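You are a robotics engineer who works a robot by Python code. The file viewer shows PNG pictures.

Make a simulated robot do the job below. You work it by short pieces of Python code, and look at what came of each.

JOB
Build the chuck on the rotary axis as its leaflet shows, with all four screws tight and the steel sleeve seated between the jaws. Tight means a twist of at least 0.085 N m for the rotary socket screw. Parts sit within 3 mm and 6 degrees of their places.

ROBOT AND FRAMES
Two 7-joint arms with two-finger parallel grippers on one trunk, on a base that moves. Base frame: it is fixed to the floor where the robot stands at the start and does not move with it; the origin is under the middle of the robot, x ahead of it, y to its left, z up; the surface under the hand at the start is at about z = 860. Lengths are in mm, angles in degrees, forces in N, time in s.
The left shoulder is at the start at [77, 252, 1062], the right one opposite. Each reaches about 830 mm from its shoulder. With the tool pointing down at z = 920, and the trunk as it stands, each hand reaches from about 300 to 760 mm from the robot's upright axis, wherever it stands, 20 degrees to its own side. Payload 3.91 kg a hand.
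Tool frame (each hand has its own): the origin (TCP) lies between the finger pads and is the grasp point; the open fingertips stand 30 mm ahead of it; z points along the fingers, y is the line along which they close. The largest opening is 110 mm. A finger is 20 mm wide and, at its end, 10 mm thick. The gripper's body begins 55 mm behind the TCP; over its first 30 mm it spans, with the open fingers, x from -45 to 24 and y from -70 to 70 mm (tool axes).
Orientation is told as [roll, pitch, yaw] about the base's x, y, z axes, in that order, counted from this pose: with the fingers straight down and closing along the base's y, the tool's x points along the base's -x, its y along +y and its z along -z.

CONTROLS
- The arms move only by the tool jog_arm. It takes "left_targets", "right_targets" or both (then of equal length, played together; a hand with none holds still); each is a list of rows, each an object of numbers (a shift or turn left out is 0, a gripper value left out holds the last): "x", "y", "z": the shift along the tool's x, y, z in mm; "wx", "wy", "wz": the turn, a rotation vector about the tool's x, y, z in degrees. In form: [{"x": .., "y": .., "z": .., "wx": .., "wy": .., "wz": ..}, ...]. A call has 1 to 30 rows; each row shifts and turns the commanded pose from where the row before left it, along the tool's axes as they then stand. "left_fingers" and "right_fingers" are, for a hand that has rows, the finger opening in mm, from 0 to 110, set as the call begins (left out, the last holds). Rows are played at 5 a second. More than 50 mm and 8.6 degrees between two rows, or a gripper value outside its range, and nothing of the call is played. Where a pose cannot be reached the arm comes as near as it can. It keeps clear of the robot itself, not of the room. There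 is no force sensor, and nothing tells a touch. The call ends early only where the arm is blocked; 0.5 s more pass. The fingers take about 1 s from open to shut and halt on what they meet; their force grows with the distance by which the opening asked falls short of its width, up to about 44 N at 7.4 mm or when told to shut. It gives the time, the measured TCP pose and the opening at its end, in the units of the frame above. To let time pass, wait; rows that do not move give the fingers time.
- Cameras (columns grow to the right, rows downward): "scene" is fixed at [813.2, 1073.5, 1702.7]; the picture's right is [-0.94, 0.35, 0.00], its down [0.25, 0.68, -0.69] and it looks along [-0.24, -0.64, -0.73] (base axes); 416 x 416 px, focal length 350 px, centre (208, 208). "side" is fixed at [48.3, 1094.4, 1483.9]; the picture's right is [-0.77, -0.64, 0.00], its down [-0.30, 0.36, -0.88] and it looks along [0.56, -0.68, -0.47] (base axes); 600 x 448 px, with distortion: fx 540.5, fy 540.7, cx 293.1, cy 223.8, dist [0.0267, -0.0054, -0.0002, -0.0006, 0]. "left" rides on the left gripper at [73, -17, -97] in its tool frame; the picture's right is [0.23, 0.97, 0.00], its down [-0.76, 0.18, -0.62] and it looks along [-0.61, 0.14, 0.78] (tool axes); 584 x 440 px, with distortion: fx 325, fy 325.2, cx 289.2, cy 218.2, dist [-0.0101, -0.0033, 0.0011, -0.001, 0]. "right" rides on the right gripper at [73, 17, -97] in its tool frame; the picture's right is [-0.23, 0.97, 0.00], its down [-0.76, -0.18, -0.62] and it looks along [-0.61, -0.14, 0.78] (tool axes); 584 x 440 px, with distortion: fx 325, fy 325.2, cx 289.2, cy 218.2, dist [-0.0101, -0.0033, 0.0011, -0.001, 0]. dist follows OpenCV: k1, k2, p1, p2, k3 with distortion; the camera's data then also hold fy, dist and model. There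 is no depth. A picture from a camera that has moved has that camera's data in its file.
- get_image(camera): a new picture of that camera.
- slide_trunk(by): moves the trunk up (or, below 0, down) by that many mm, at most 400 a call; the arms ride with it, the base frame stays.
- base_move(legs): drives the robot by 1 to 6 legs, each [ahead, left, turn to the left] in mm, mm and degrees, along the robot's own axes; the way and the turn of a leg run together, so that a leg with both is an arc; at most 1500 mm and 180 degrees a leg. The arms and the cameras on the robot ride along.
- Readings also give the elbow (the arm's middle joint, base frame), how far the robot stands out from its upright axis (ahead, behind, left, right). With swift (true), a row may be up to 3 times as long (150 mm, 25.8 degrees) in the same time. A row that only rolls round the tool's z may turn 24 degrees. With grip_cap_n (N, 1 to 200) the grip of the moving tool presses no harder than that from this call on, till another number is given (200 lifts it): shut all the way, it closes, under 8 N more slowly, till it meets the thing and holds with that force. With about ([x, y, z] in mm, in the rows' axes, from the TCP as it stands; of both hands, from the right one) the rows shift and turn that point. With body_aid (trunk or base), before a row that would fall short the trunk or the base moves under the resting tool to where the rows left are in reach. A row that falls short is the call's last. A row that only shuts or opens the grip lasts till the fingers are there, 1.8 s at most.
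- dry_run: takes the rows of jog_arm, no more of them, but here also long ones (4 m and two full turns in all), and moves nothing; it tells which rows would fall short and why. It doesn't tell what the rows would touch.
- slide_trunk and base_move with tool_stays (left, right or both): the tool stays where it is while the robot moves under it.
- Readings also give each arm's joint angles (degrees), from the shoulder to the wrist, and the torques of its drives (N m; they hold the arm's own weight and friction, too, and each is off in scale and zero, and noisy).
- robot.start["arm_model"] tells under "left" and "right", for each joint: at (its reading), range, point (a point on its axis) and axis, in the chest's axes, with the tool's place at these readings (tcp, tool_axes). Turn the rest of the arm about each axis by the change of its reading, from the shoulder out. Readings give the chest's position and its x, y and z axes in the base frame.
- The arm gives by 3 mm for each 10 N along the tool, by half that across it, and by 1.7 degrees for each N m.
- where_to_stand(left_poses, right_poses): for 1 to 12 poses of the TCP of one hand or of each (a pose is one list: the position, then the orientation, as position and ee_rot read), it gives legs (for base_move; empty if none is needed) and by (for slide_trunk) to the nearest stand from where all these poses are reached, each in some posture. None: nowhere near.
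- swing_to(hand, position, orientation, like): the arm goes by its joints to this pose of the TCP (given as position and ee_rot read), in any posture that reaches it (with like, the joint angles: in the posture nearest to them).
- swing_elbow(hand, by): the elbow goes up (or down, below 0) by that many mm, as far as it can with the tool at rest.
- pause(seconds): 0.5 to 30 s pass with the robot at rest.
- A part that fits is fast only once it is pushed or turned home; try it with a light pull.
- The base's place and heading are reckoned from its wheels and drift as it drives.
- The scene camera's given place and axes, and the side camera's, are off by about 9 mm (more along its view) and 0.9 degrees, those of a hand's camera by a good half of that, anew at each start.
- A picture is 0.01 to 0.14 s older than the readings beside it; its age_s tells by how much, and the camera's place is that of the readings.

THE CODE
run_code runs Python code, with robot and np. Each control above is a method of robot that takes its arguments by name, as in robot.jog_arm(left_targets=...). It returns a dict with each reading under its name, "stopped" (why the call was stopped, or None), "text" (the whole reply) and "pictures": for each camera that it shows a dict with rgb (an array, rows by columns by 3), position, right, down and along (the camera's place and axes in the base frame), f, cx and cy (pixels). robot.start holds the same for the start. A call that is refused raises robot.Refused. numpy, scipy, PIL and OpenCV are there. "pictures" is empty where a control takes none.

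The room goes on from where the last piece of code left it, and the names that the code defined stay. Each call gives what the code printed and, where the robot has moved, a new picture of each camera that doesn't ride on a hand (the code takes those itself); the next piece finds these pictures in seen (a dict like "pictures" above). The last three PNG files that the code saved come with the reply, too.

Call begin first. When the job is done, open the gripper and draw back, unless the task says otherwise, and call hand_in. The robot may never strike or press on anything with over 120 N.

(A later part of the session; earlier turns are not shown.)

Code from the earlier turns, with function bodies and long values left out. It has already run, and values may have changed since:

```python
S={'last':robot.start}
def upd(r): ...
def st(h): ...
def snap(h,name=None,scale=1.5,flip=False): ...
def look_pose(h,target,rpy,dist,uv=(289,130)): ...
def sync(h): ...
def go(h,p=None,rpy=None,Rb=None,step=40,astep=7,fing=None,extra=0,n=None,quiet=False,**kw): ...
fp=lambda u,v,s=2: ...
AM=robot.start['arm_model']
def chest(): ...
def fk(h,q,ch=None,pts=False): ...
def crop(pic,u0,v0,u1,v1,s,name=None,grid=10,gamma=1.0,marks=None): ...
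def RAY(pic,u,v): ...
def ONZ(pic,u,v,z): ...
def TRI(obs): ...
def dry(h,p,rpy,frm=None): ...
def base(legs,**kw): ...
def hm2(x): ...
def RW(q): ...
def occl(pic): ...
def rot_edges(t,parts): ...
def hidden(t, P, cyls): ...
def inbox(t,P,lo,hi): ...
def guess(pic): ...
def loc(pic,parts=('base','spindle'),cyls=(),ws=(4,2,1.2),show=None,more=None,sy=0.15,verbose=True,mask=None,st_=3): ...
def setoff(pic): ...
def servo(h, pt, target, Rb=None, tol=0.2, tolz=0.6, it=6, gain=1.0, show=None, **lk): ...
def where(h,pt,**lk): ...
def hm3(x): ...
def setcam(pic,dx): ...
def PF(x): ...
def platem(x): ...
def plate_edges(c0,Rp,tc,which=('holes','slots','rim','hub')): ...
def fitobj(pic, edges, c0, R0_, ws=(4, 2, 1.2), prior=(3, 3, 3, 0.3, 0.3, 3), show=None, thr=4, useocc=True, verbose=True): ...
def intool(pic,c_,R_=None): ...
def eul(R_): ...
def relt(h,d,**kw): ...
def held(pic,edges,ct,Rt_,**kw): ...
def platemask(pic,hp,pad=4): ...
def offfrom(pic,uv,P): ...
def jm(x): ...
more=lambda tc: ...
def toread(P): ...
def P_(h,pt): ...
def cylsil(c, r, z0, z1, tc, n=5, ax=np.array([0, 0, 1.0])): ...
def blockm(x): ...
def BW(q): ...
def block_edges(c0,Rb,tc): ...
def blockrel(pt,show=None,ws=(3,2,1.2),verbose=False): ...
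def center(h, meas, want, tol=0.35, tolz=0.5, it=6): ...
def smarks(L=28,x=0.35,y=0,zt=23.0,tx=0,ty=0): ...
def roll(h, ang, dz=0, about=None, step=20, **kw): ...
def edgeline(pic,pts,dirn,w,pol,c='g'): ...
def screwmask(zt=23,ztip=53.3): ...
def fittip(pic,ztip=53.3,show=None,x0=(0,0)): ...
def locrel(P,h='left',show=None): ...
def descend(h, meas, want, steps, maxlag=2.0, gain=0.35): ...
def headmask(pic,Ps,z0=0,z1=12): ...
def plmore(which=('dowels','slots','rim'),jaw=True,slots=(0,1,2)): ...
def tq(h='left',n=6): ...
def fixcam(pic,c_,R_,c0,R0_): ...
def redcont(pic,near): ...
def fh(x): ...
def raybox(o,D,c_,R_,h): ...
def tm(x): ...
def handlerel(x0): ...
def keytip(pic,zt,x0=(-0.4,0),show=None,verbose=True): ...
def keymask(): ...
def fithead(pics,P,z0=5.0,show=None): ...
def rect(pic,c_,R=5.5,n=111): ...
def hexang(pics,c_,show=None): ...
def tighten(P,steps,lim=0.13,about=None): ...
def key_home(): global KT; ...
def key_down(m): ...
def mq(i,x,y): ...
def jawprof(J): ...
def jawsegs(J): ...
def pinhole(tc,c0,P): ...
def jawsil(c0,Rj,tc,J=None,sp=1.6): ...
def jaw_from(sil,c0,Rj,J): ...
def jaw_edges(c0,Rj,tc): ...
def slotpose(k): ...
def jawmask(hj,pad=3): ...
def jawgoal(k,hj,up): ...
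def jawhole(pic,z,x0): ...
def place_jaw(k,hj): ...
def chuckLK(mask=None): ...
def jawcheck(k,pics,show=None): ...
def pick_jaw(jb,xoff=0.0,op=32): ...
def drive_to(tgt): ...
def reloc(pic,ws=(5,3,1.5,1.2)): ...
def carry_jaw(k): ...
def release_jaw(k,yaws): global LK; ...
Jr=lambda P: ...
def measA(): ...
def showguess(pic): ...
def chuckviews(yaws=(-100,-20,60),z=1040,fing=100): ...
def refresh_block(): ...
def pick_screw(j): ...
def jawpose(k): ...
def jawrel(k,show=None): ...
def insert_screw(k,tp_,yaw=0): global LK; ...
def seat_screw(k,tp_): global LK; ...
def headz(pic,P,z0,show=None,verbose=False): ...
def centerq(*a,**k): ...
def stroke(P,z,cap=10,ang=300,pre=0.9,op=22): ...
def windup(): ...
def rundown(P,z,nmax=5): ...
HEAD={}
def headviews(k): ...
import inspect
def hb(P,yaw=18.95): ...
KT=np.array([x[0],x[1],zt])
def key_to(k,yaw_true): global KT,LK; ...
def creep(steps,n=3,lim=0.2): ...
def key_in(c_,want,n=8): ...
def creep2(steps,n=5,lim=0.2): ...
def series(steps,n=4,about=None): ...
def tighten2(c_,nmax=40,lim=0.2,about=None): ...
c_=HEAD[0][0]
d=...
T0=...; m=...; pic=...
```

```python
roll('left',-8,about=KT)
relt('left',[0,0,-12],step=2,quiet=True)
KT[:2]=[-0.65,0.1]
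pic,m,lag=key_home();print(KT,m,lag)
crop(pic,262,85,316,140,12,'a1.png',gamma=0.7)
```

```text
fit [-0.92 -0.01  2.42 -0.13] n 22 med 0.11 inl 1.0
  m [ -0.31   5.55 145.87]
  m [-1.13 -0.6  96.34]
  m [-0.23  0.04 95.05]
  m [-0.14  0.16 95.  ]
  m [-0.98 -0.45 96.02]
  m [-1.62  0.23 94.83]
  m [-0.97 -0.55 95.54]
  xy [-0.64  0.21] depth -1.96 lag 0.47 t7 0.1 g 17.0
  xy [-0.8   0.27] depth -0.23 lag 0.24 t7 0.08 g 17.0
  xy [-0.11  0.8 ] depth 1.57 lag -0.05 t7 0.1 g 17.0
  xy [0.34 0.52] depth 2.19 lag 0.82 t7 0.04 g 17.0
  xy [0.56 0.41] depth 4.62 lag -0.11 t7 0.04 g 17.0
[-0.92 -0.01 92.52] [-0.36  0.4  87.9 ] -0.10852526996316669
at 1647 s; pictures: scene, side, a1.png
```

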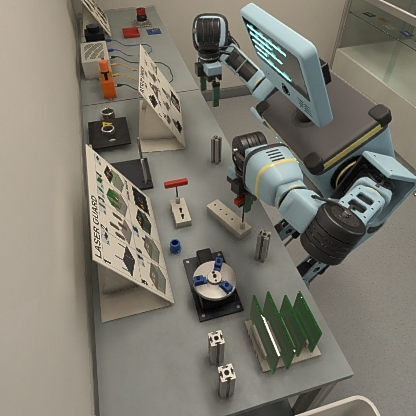

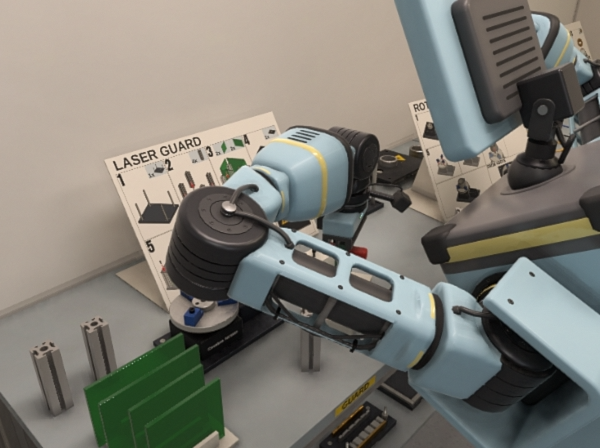

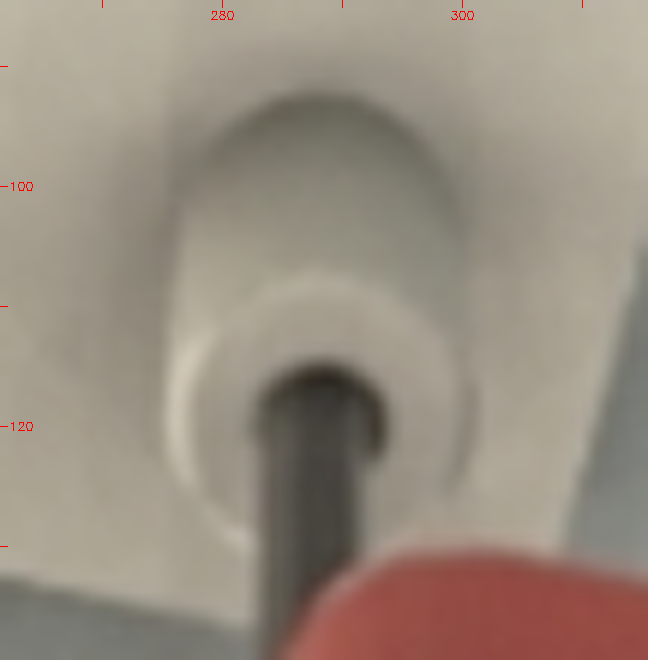

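```python
pic=key_down(m)
if pic is not None: crop(pic,130,20,450,280,3,'a1.png')
st('left');st('right')
```

```text
xy [ 0.77 -0.09] depth 15.99 lag -0.17 t7 0.1 g 17.0
  xy [ 0.55 -0.24] depth 26.17 lag 0.85 t7 0.14 g 17.0
  xy [ 0.8  -0.24] depth 37.78 lag 0.43 t7 0.07 g 17.0
  xy [0.67 0.18] depth 48.26 lag 1.15 t7 0.02 g 17.0
  xy [0.65 0.04] depth 49.46 lag 0.95 t7 0.06 g 17.0
  xy [ 0.67 -0.29] depth 50.72 lag 0.69 t7 0.1 g 17.0
left [473.4, 436.9, 1042.3] [-0.2, -0.1, 19.7] grip 40.2 J [150.6, 34.7, -89.2, 121.0, 118.8, -92.2, 106.9] t 1655.9
right [428.9, 23.3, 1140.2] [0.3, 0.1, -0.3] grip 109.7 J [165.7, 64.4, -87.1, 120.6, 130.9, -114.3, 66.1] t 1655.9
at 1656 s; pictures: scene, side, a1.png
```

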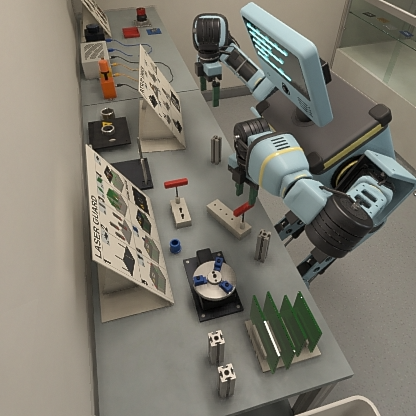

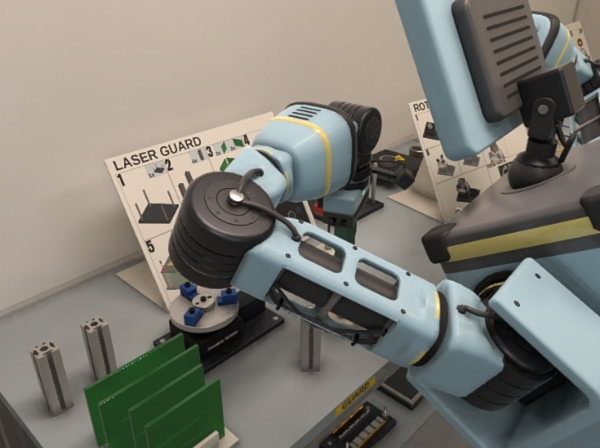

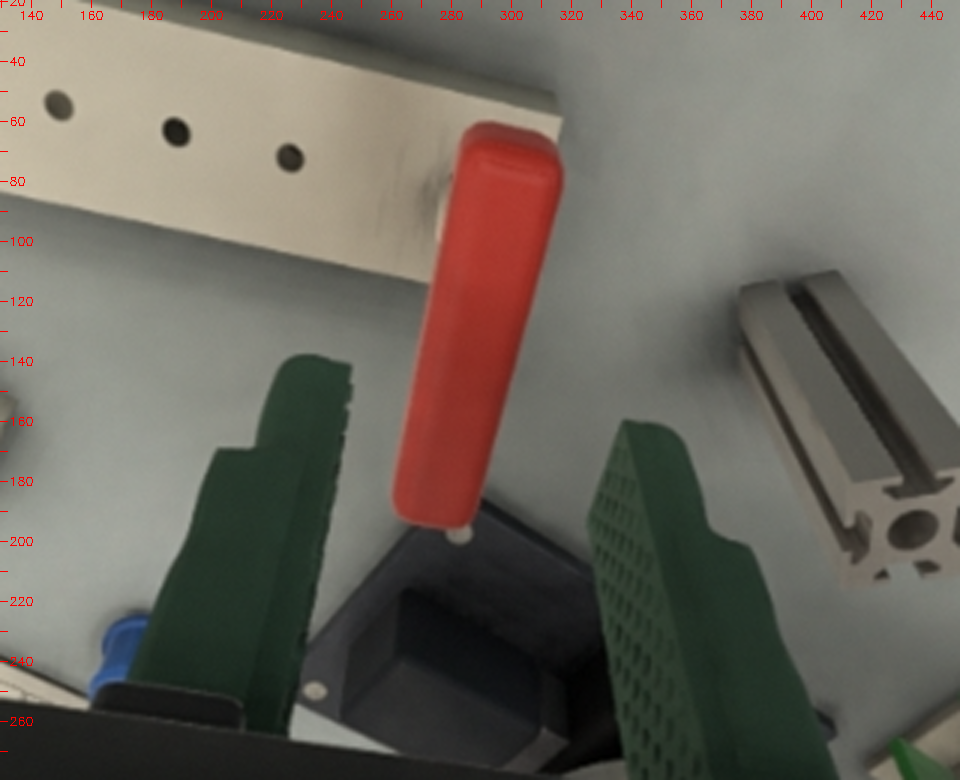

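```python
go('left',[470,480,1120],[0,0,0],quiet=True,step=25,fing=100)
sc=snap('scene');sd=snap('side')
crop(sc,65,40,205,200,7,'a0.png',gamma=0.8)
crop(sd,300,90,500,240,6,'a1.png',gamma=0.8)
print(S['last'].keys());print(S['last']['text'])
```

```text
dict_keys(['stopped', 'text', 'time_s', 'left_position', 'left_ee_rot', 'left_grip_width', 'left_joint angles', 'left_joint torques', 'left_elbow', 'right_position', 'right_ee_rot', 'right_grip_width', 'right_joint angles', 'right_joint torques', 'right_elbow', "left joints allow a turn about the tool's z of", 'trunk travel left (down, up)', 'robot x, y, heading', 'stands out', 'chest position', 'chest axes', 'pictures'])
time_s: 1657.0
left_position: [470.2, 477.7, 1122.9]
left_ee_rot: [0.0, 0.0, 0.3]
left_grip_width: 100.1
left_joint angles: [153.7, 39.3, -79.9, 114.7, 126.1, -105.2, 83.1]
left_joint torques: [11.19, -2.51, 6.74, -2.93, 0.02, 0.0, 0.12]
left_elbow: [411.3, 763.3, 1216.1]
right_position: [428.7, 23.4, 1140.1]
right_ee_rot: [0.3, 0.1, -0.3]
right_grip_width: 109.7
right_joint angles: [165.7, 64.4, -87.1, 120.6, 130.9, -114.3, 66.1]
right_joint torques: [9.84, -5.96, 4.86, -5.37, -0.2, -0.06, -0.05]
right_elbow: [296.9, -213.1, 1187.3]
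left joints allow a turn about the tool's z of: [260.0, -90.0]
trunk travel left (down, up): [-326.0, 188.0]
robot x, y, heading: [99.6, 326.6, -0.4]
stands out: [417.0, 311.0, 508.0, 607.0]
chest position: [158.7, 326.1, 1076.7]
chest axes: [[0.848, -0.0034, -0.53], [0.004, 1.0, -0.0001], [0.53, -0.002, 0.848]]
at 1657 s; pictures: scene, side, a0.png, a1.png
```

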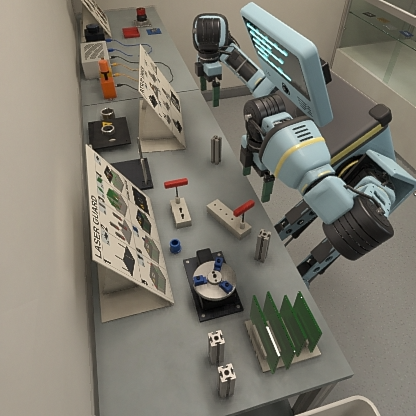

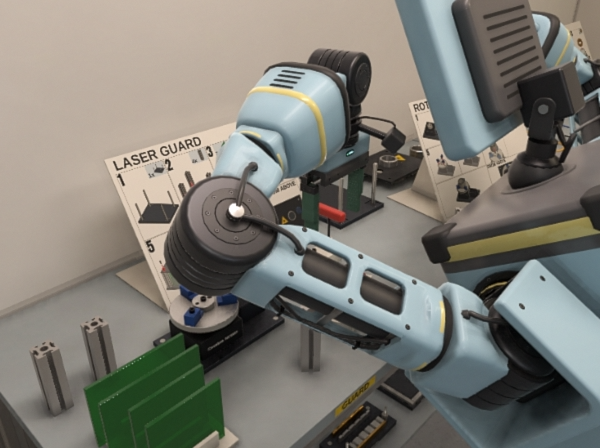

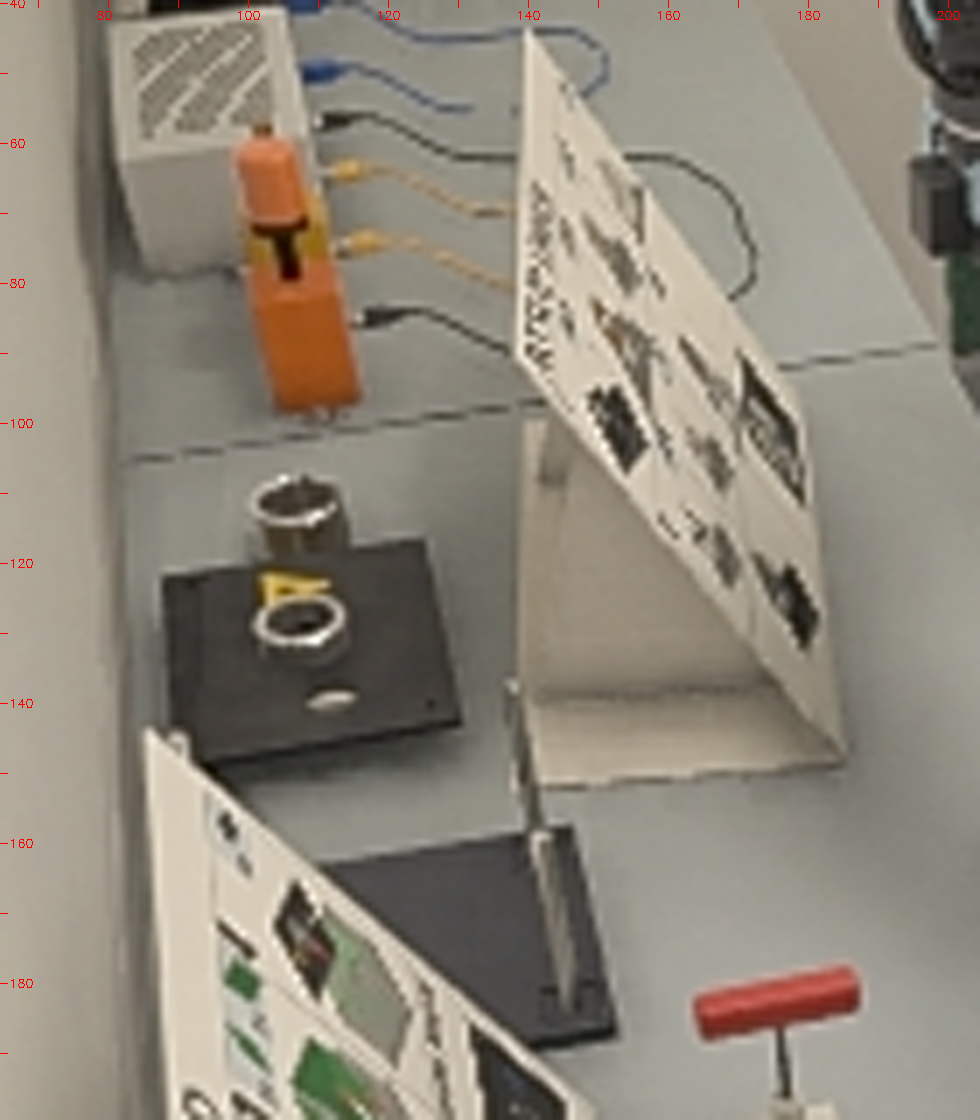

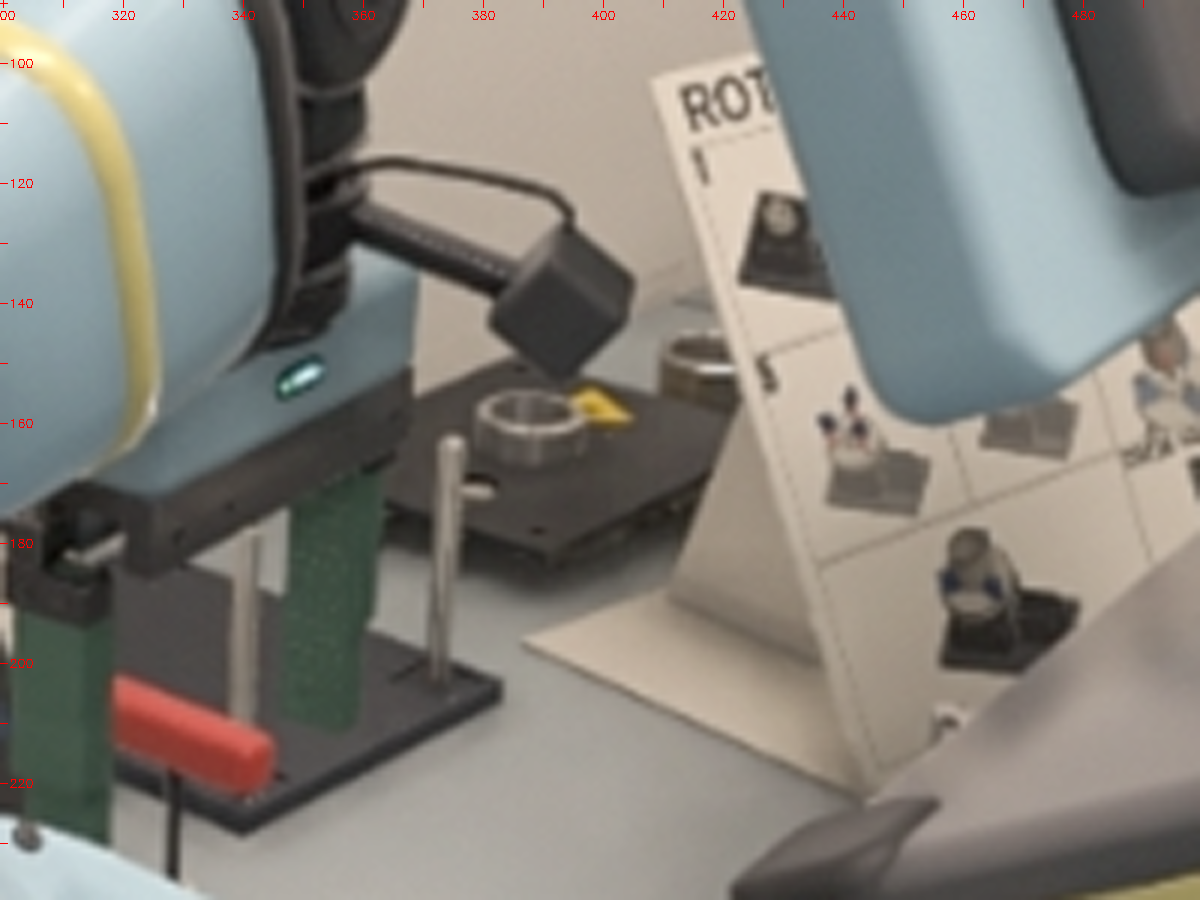

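```python
def tri(a,b): return TRI([sc,sd],[a,b]) 
try:
    print('sleeve top',tri((106.8,111.2),(418.5,147.8)))
    print('lid ring',tri((107.2,128),(388,157.8)))
    print('leaf TL',tri((138,90),(408,102.5)))
    print('leaf BL',tri((185.5,147),(444.5,223)))
    print('foot back',tri((140,152.3),(386.5,196.5)))
except Exception as e: print(e)
q=np.array(S['last']['left_joint angles']);p,Rm,pts=fk('left',q,None,True);print(np.round(pts),p);print(AM['left']['range'])
```

```text
TRI() takes 1 positional argument but 2 were given
[[ 176.  508. 1066.]
 [ 177.  578. 1066.]
 [ 243.  641. 1107.]
 [ 410.  765. 1216.]
 [ 445.  679. 1259.]
 [ 470.  479. 1314.]
 [ 470.  479. 1259.]] [ 469.86  478.34 1123.72]
[[-66.0, 170.0], [-23.0, 147.0], [-147.0, 147.0], [2.0, 144.0], [-164.0, 164.0], [-115.0, 115.0], [-172.0, 172.0]]
at 1657 s; pictures: none, as the robot has not moved
```

```python
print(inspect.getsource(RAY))
def tri(a,b): return TRI([(sc,*a),(sd,*b)])
print('sleeve top',tri((106.8,111.2),(418.5,147.8)))
print('lid ring',tri((107.2,128),(388,157.8)))
print('leaf TL',tri((138,90),(408,102.5)))
print('leaf BL',tri((185.5,147),(444.5,223)))
print('foot back',tri((140,152.3),(386.5,196.5)))
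print('rod',tri((137.7,137),(374.7,163)))
print('TR',ONZ(sc,139.8,43.3,1120),'orange',ONZ(sc,115.5,97,860),ONZ(sc,104,98,860),'wall',ONZ(sc,82,105,860),ONZ(sc,83,135,860))
```

```text
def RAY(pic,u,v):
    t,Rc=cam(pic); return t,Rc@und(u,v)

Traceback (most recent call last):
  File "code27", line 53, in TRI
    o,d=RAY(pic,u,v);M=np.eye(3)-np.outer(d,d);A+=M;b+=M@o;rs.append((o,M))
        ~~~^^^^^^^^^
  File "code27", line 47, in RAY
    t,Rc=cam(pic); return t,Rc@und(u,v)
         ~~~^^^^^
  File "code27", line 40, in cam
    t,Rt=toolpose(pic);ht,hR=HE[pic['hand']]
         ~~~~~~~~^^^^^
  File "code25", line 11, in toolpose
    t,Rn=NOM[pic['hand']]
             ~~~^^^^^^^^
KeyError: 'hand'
at 1657 s; pictures: none, as the robot has not moved
```

```python
def fray(pic,u,v):
    d=np.array(pic['along'])+np.array(pic['right'])*(u-pic['cx'])/pic['f']+np.array(pic['down'])*(v-pic['cy'])/pic['f']
    return np.array(pic['position'],float),d/np.linalg.norm(d)
def fproj(pic,P):
    d=np.atleast_2d(P)-np.array(pic['position']);z=d@np.array(pic['along'])
    return np.c_[pic['cx']+pic['f']*(d@np.array(pic['right']))/z,pic['cy']+pic['f']*(d@np.array(pic['down']))/z]
def tri(a,b):
    A=np.zeros((3,3));B=np.zeros(3);rs=[]
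    for pic,uv in((sc,a),(sd,b)):
        o,d=fray(pic,*uv);M=np.eye(3)-np.outer(d,d);A+=M;B+=M@o;rs.append((o,M))
    p=np.linalg.solve(A,B);return np.round(p),[round(float(np.linalg.norm(M@(p-o))),1) for o,M in rs]
def fonz(pic,u,v,z):
    o,d=fray(pic,u,v);return np.round(o+d*(z-o[2])/d[2])
print('sleeve top',tri((106.8,111.2),(418.5,147.8)))
print('lid ring',tri((107.2,128),(388,157.8)))
print('leaf TL',tri((138,90),(408,102.5)))
print('leaf BL',tri((185.5,147),(444.5,223)))
print('foot back',tri((140,152.3),(386.5,196.5)))
print('rod',tri((137.7,137),(374.7,163)))
print('TR',fonz(sc,139.8,43.3,1120),'orange',fonz(sc,115.5,97,860),fonz(sc,104,98,860),'wall',fonz(sc,82,105,860),fonz(sc,83,135,860))
print('guard leaflet top right corner',tri((85.5,143.5),(273,111)))
```

```text
sleeve top (array([ 750., -336.,  910.]), [18.6, 18.6])
lid ring (array([ 771., -193.,  917.]), [16.3, 16.3])
leaf TL (array([ 647.,  -45., 1130.]), [15.0, 15.0])
leaf BL (array([502., -16., 873.]), [11.6, 11.6])
foot back (array([678., -38., 880.]), [13.9, 13.9])
rod (array([684.,  22., 991.]), [12.7, 12.7])
TR [ 560. -413. 1120.] orange [ 695. -499.  860.] [ 747. -509.  860.] wall [ 851. -481.  860.] [ 875. -239.  860.]
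guard leaflet top right corner (array([ 851.,  204., 1131.]), [12.3, 12.3])
at 1657 s; pictures: none, as the robot has not moved
```

```python
CH=[(0,)+chest()]
for by in (90,90):
    r=upd(robot.slide_trunk(by=by));sync('left');sync('right');CH.append((CH[-1][0]+by,)+chest())
    print(r['stopped'],r['chest position'],r['chest axes'],r['trunk travel left (down, up)'],r['stands out']);st('left');st('right')
sc=snap('scene','a0.png',scale=2.4);sd=snap('side','a1.png',scale=1.8)
```

```text
None [139.7, 325.0, 1165.2] [[0.9071, -0.0036, -0.4208], [0.0039, 1.0, 0.0001], [0.4208, -0.0017, 0.9071]] [-416.0, 98.0] [425.0, 283.0, 495.0, 604.0]
left [471.5, 475.8, 1210.9] [0.1, 0.2, 0.4] grip 100.1 J [133.2, 35.3, -65.8, 111.6, 119.4, -115.0, 86.9] t 1658.7
right [429.0, 24.7, 1228.8] [0.2, 0.1, -0.5] grip 109.7 J [154.1, 63.0, -84.4, 118.1, 128.0, -115.1, 65.0] t 1658.7
None [90.0, 325.3, 1256.2] [[0.9874, -0.0039, -0.1583], [0.0039, 1.0, 0.0], [0.1583, -0.0006, 0.9874]] [-506.0, 8.0] [419.0, 280.0, 487.0, 592.0]
left [472.4, 476.6, 1300.2] [0.1, 0.3, 0.3] grip 100.1 J [116.2, 33.7, -69.2, 103.2, 113.1, -115.2, 78.0] t 1660.3
right [430.2, 25.8, 1317.7] [0.2, 0.4, -0.3] grip 109.7 J [132.5, 59.0, -83.8, 110.8, 121.3, -114.9, 60.0] t 1660.3
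at 1660 s; pictures: scene, side, a0.png, a1.png
```

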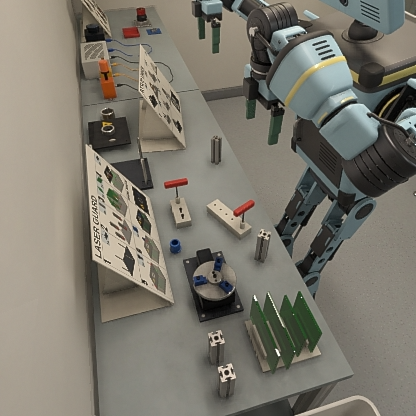

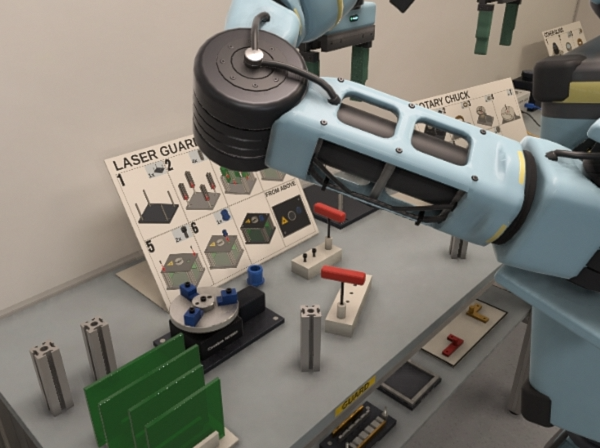

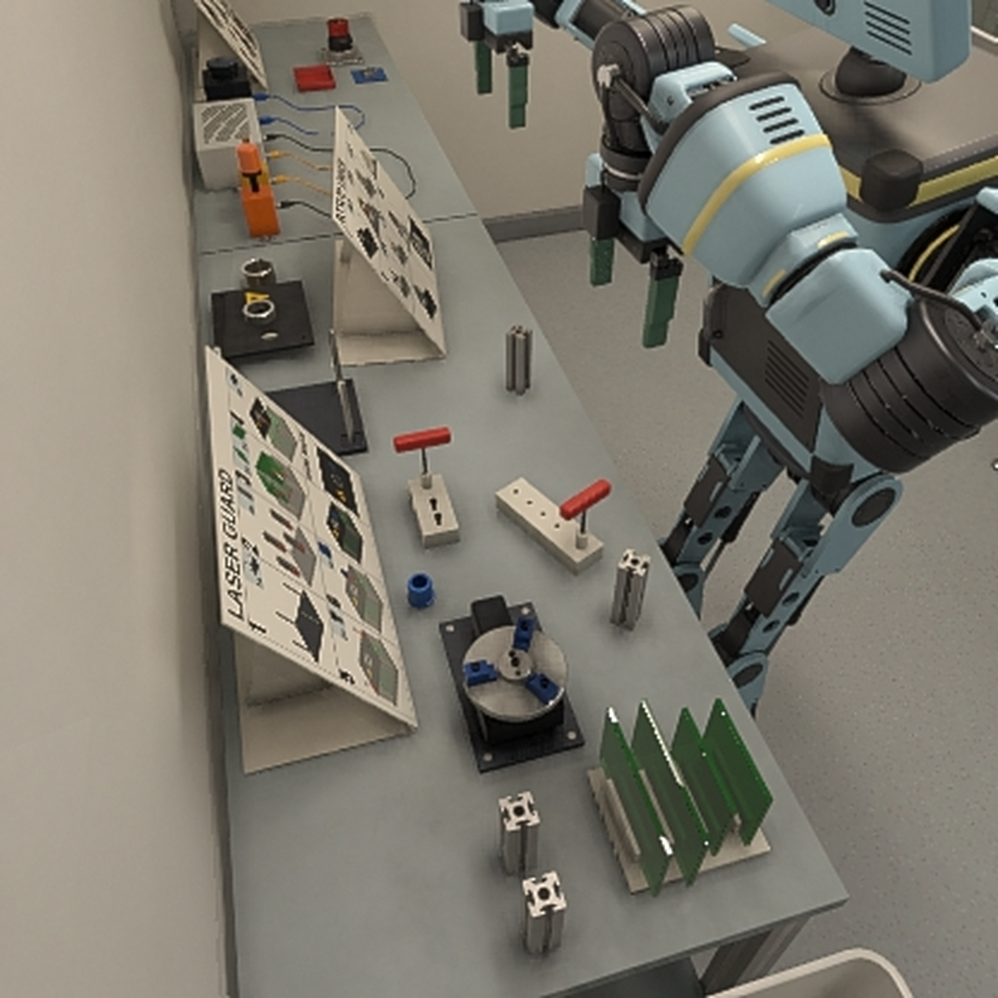

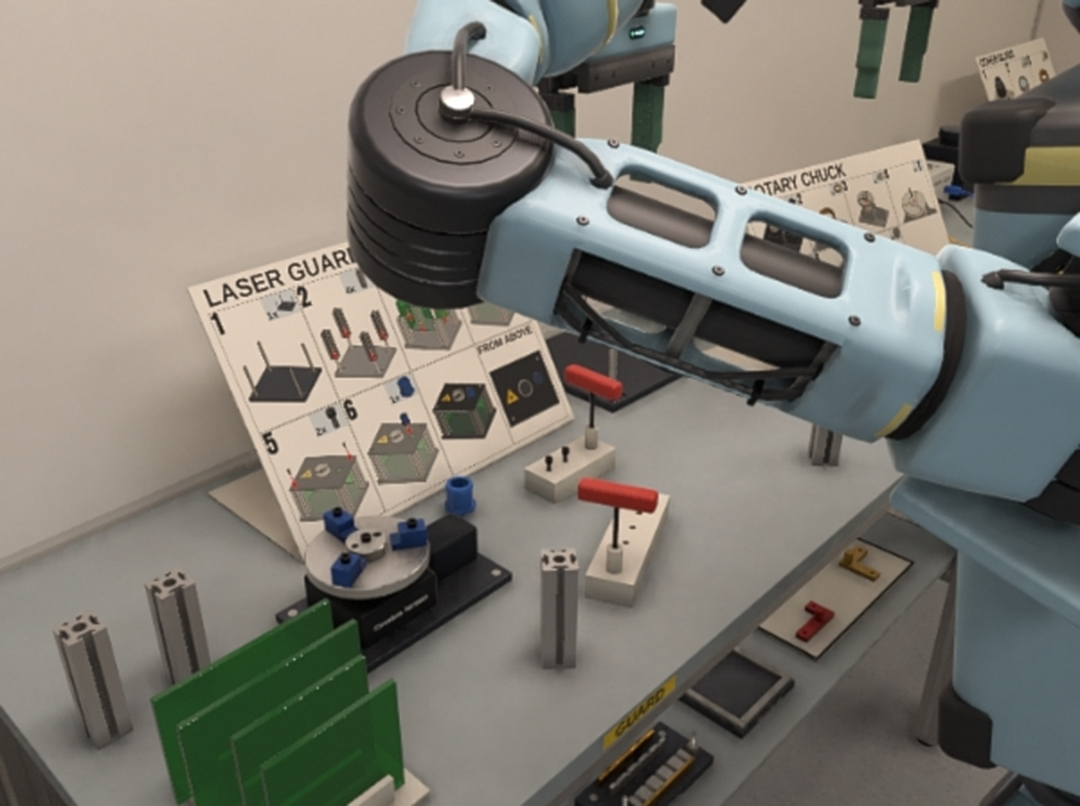

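```python
go('left',[330,560,1230],[0,0,0],quiet=True)
roll('left',120,step=23)
st('left');pic=snap('left','a0.png',scale=2,flip=True);pb=pic
print(S['last']['stands out'])
```

```text
left [329.9, 558.3, 1230.8] [0.2, 0.0, -120.0] grip 100.1 J [110.0, 58.2, -61.7, 140.3, 124.3, -108.1, -30.6] t 1663.5
[381.0, 280.0, 593.0, 592.0]
at 1663 s; pictures: scene, side, a0.png
```

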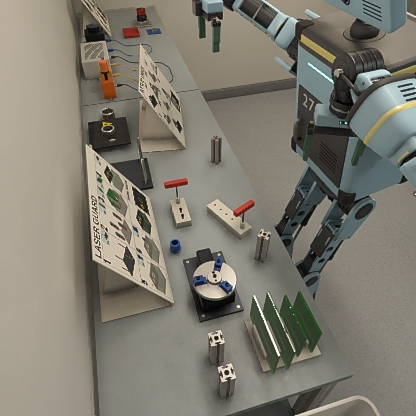

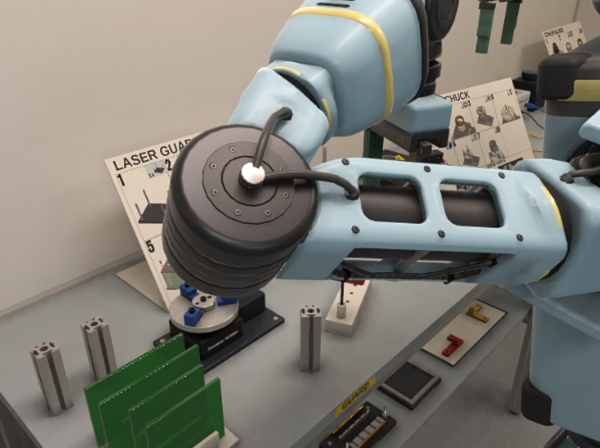

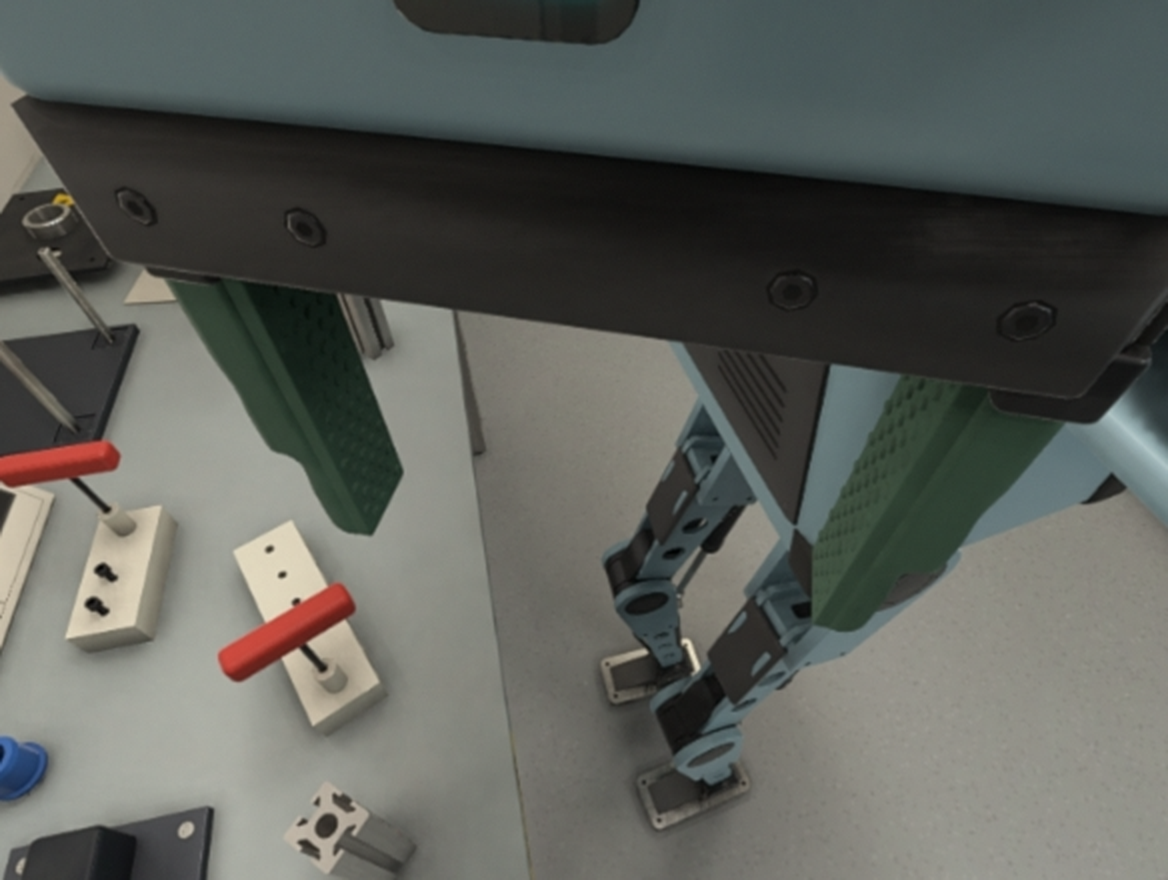

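```python
for n_,(u,v),z in [('toe L',(640,775),20),('toe L',(655,830),20),('heel L',(750,790),20),('toe R',(600,660),20),('toe R',(612,707),20),('leg',(480,452),0),('edge',(500,650),860),('edge',(455,312),860)]:
    print(n_,np.round(ONZ(pb,*fp(u,v),z)))
sc=snap('scene');sd=snap('side')
for z in (300,400,500): print('knee',z,np.round(ONZ(pb,*fp(652,705),z)),np.round(ONZ(pb,*fp(603,555),z)))
o,d=RAY(pb,*fp(795,527));o2,d2=fray(sc,305,160)
for z in (700,750,800,850,900): print('belly corner',z,np.round(ONZ(pb,*fp(795,527),z)),np.round(ONZ(pb,*fp(672,343),z)))
crop(sc,260,20,416,310,4,'a0.png',gamma=0.8)
```

```text
toe L [191. 389.  20.]
toe L [196. 481.  20.]
heel L [  9. 472.  20.]
toe R [195. 162.  20.]
toe R [201. 258.  20.]
leg [ 323. -466.    0.]
edge [364. 434. 860.]
edge [329.  36. 860.]
knee 300 [174. 354. 300.] [164.  82. 300.]
knee 400 [191. 381. 400.] [183. 135. 400.]
knee 500 [208. 408. 500.] [201. 188. 500.]
belly corner 700 [ 19. 327. 700.] [ 36.  -2. 700.]
belly corner 750 [ 45. 351. 750.] [ 61.  48. 750.]
belly corner 800 [ 71. 375. 800.] [ 86.  99. 800.]
belly corner 850 [ 98. 399. 850.] [111. 149. 850.]
belly corner 900 [124. 423. 900.] [136. 199. 900.]
at 1663 s; pictures: a0.png
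```

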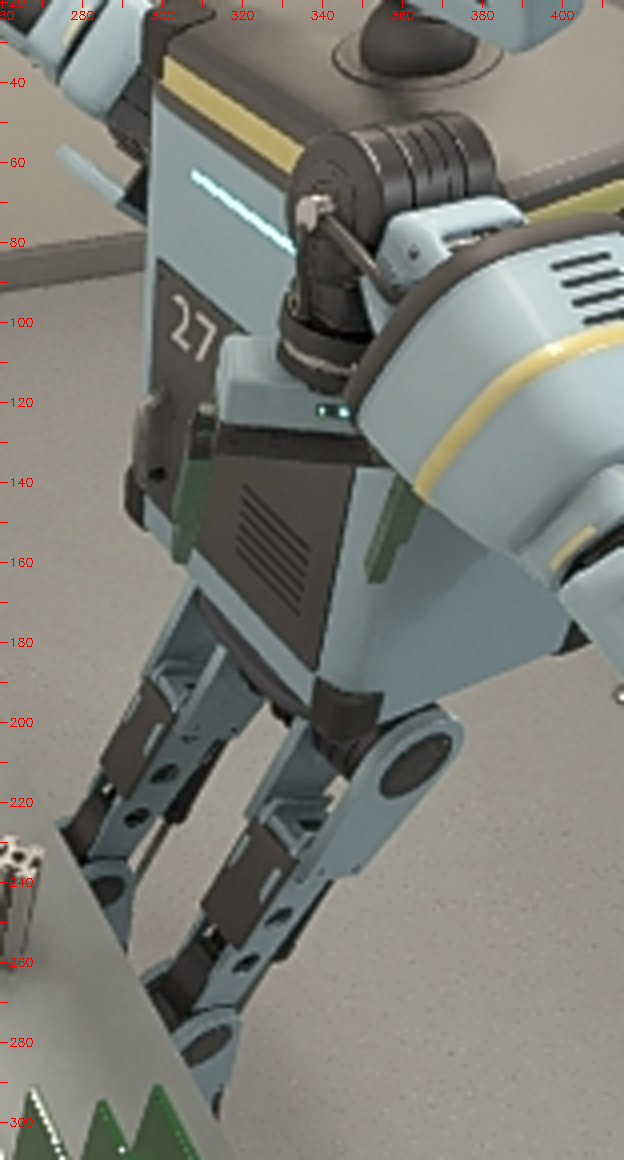

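```python
roll('left',-120,step=23)
go('left',[470,500,1290],[0,0,0],quiet=True)
drive_to([50,-250])
base([[0,0,-30]])
st('left');st('right')
print(np.round(look_pose('left',[760,-340,890],[0,0,0],480,uv=(289,110))))
dry('left',[[560,-300,1290]],[[0,0,-10]])
```

```text
None [50.3, -246.7, -0.7] 1672.0 []
None [49.7, -246.1, -32.4] 1673.8 []
left [456.8, -295.1, 1292.6] [0.0, -0.2, -31.7] grip 100.1 J [128.5, 40.3, -86.3, 106.4, 118.6, -104.6, 71.0] t 1673.8
right [169.6, -675.6, 1320.4] [0.4, 0.0, -32.3] grip 109.7 J [132.6, 59.1, -83.7, 110.8, 121.2, -114.9, 59.9] t 1673.8
[ 670. -359. 1243.]
every row is in reach
at 1674 s; pictures: scene, side
```

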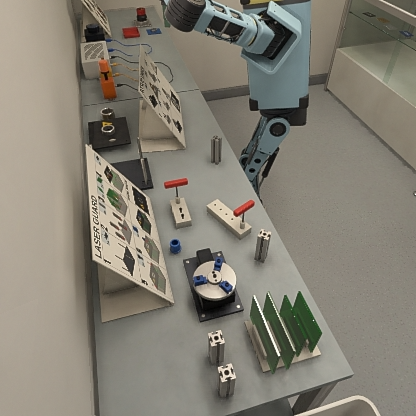

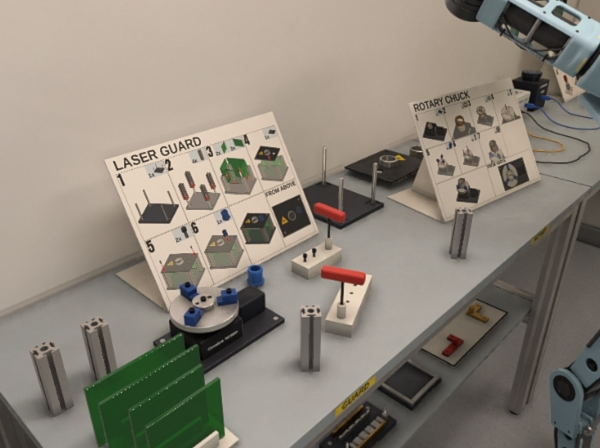

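```python
V=[]
go('left',[560,-260,1270],[0,0,-30],fing=110);V.append(snap('left','a0.png',scale=2,flip=True))
go('left',[690,-290,1235],[0,0,-30]);V.append(snap('left','a1.png',scale=2,flip=True))
```

```text
left [ 562.3 -259.2 1270.3] [-0.1, -0.2, -30.3] err [2.3 0.8 0.3] [-0.19 -0.12 -0.3 ] g 110.0 J [ 126   47  -92   95  111 -105   53] elb [ 502   31 1366]
left [ 691.5 -289.4 1234.4] [-0.1, 0.0, -30.4] err [ 1.5  0.6 -0.6] [-0.09  0.05 -0.4 ] g 110.0 J [ 119   34  -95   60  102 -103   29] elb [ 516  -48 1348]
at 1676 s; pictures: scene, side, a0.png, a1.png
```

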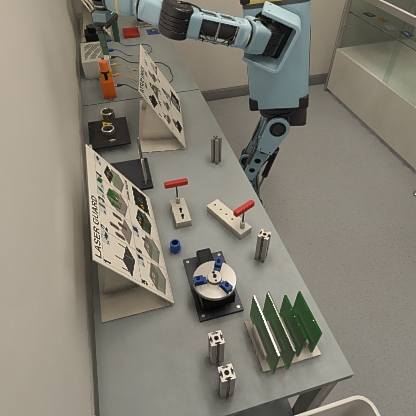

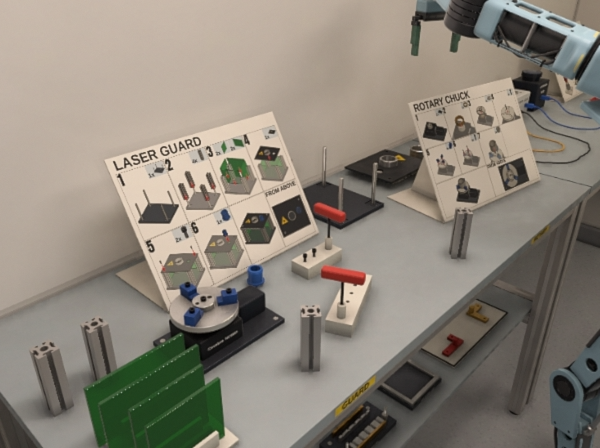

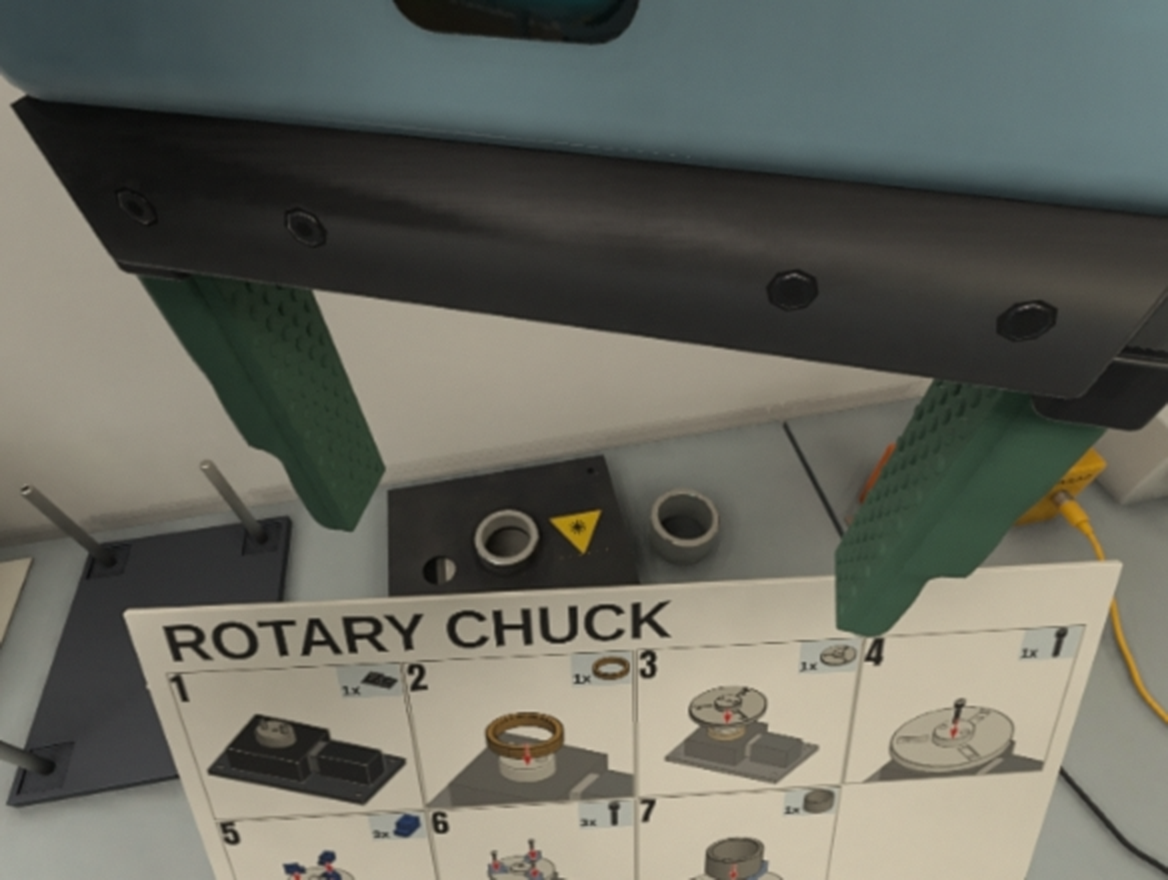

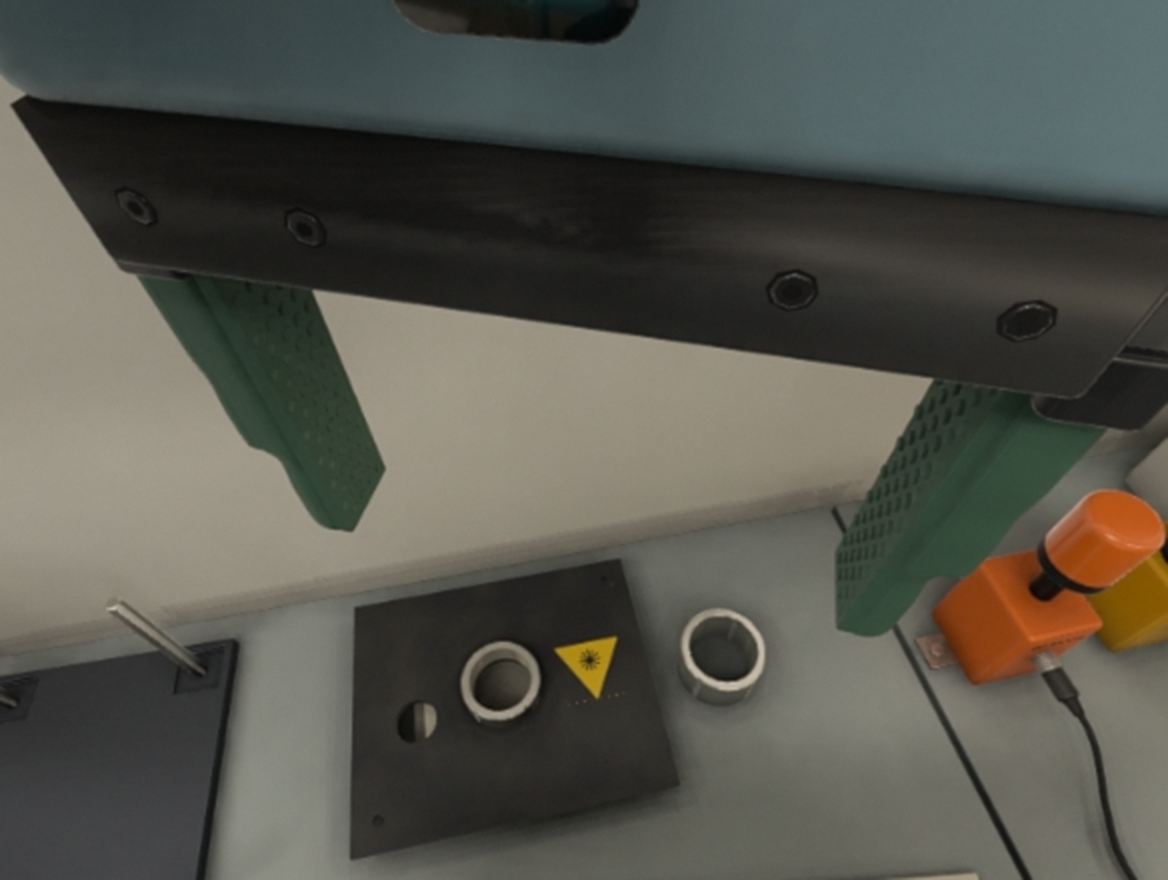

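```python
go('left',[600,-290,1190+30],[0,0,-22],quiet=True);V.append(snap('left','a0.png',scale=2,flip=True))
go('left',[480,-300,1210],[0,0,-22],quiet=True);V.append(snap('left','a1.png',scale=2,flip=True))
print('sleeve',TRI([(V[0],*fp(685,517)),(V[1],*fp(723,650))]))
print('lid ring',TRI([(V[0],*fp(507,538)),(V[1],*fp(501,682))]))
print('lid corner',TRI([(V[0],*fp(606,456)),(V[1],*fp(621,559))]))
print('rod',TRI([(V[0],*fp(207,464)),(V[1],*fp(114,605))]))
for n_,uv in [('wall',(700,530)),('wall',(300,600)),('orange',(975,685)),('orange',(933,615))]: print(n_,np.round(ONZ(V[1],*fp(*uv),860)))
for uv in [(125,610),(1122,561)]: print(np.round(ONZ(V[0],*fp(*uv),1120)))
```

```text
sleeve (array([ 753.48, -404.52,  899.92]), [0.21, 0.21])
lid ring (array([ 776.72, -253.96,  904.6 ]), [0.07, 0.07])
lid corner (array([ 850.48, -365.41,  882.24]), [0.58, 0.58])
rod (array([860.18, -47.85, 983.46]), [0.15, 0.15])
wall [ 868. -443.  860.]
wall [ 905. -114.  860.]
orange [ 686. -580.  860.]
orange [ 741. -584.  860.]
[ 658.  -85. 1120.]
[ 550. -499. 1120.]
at 1679 s; pictures: scene, side, a0.png, a1.png
```

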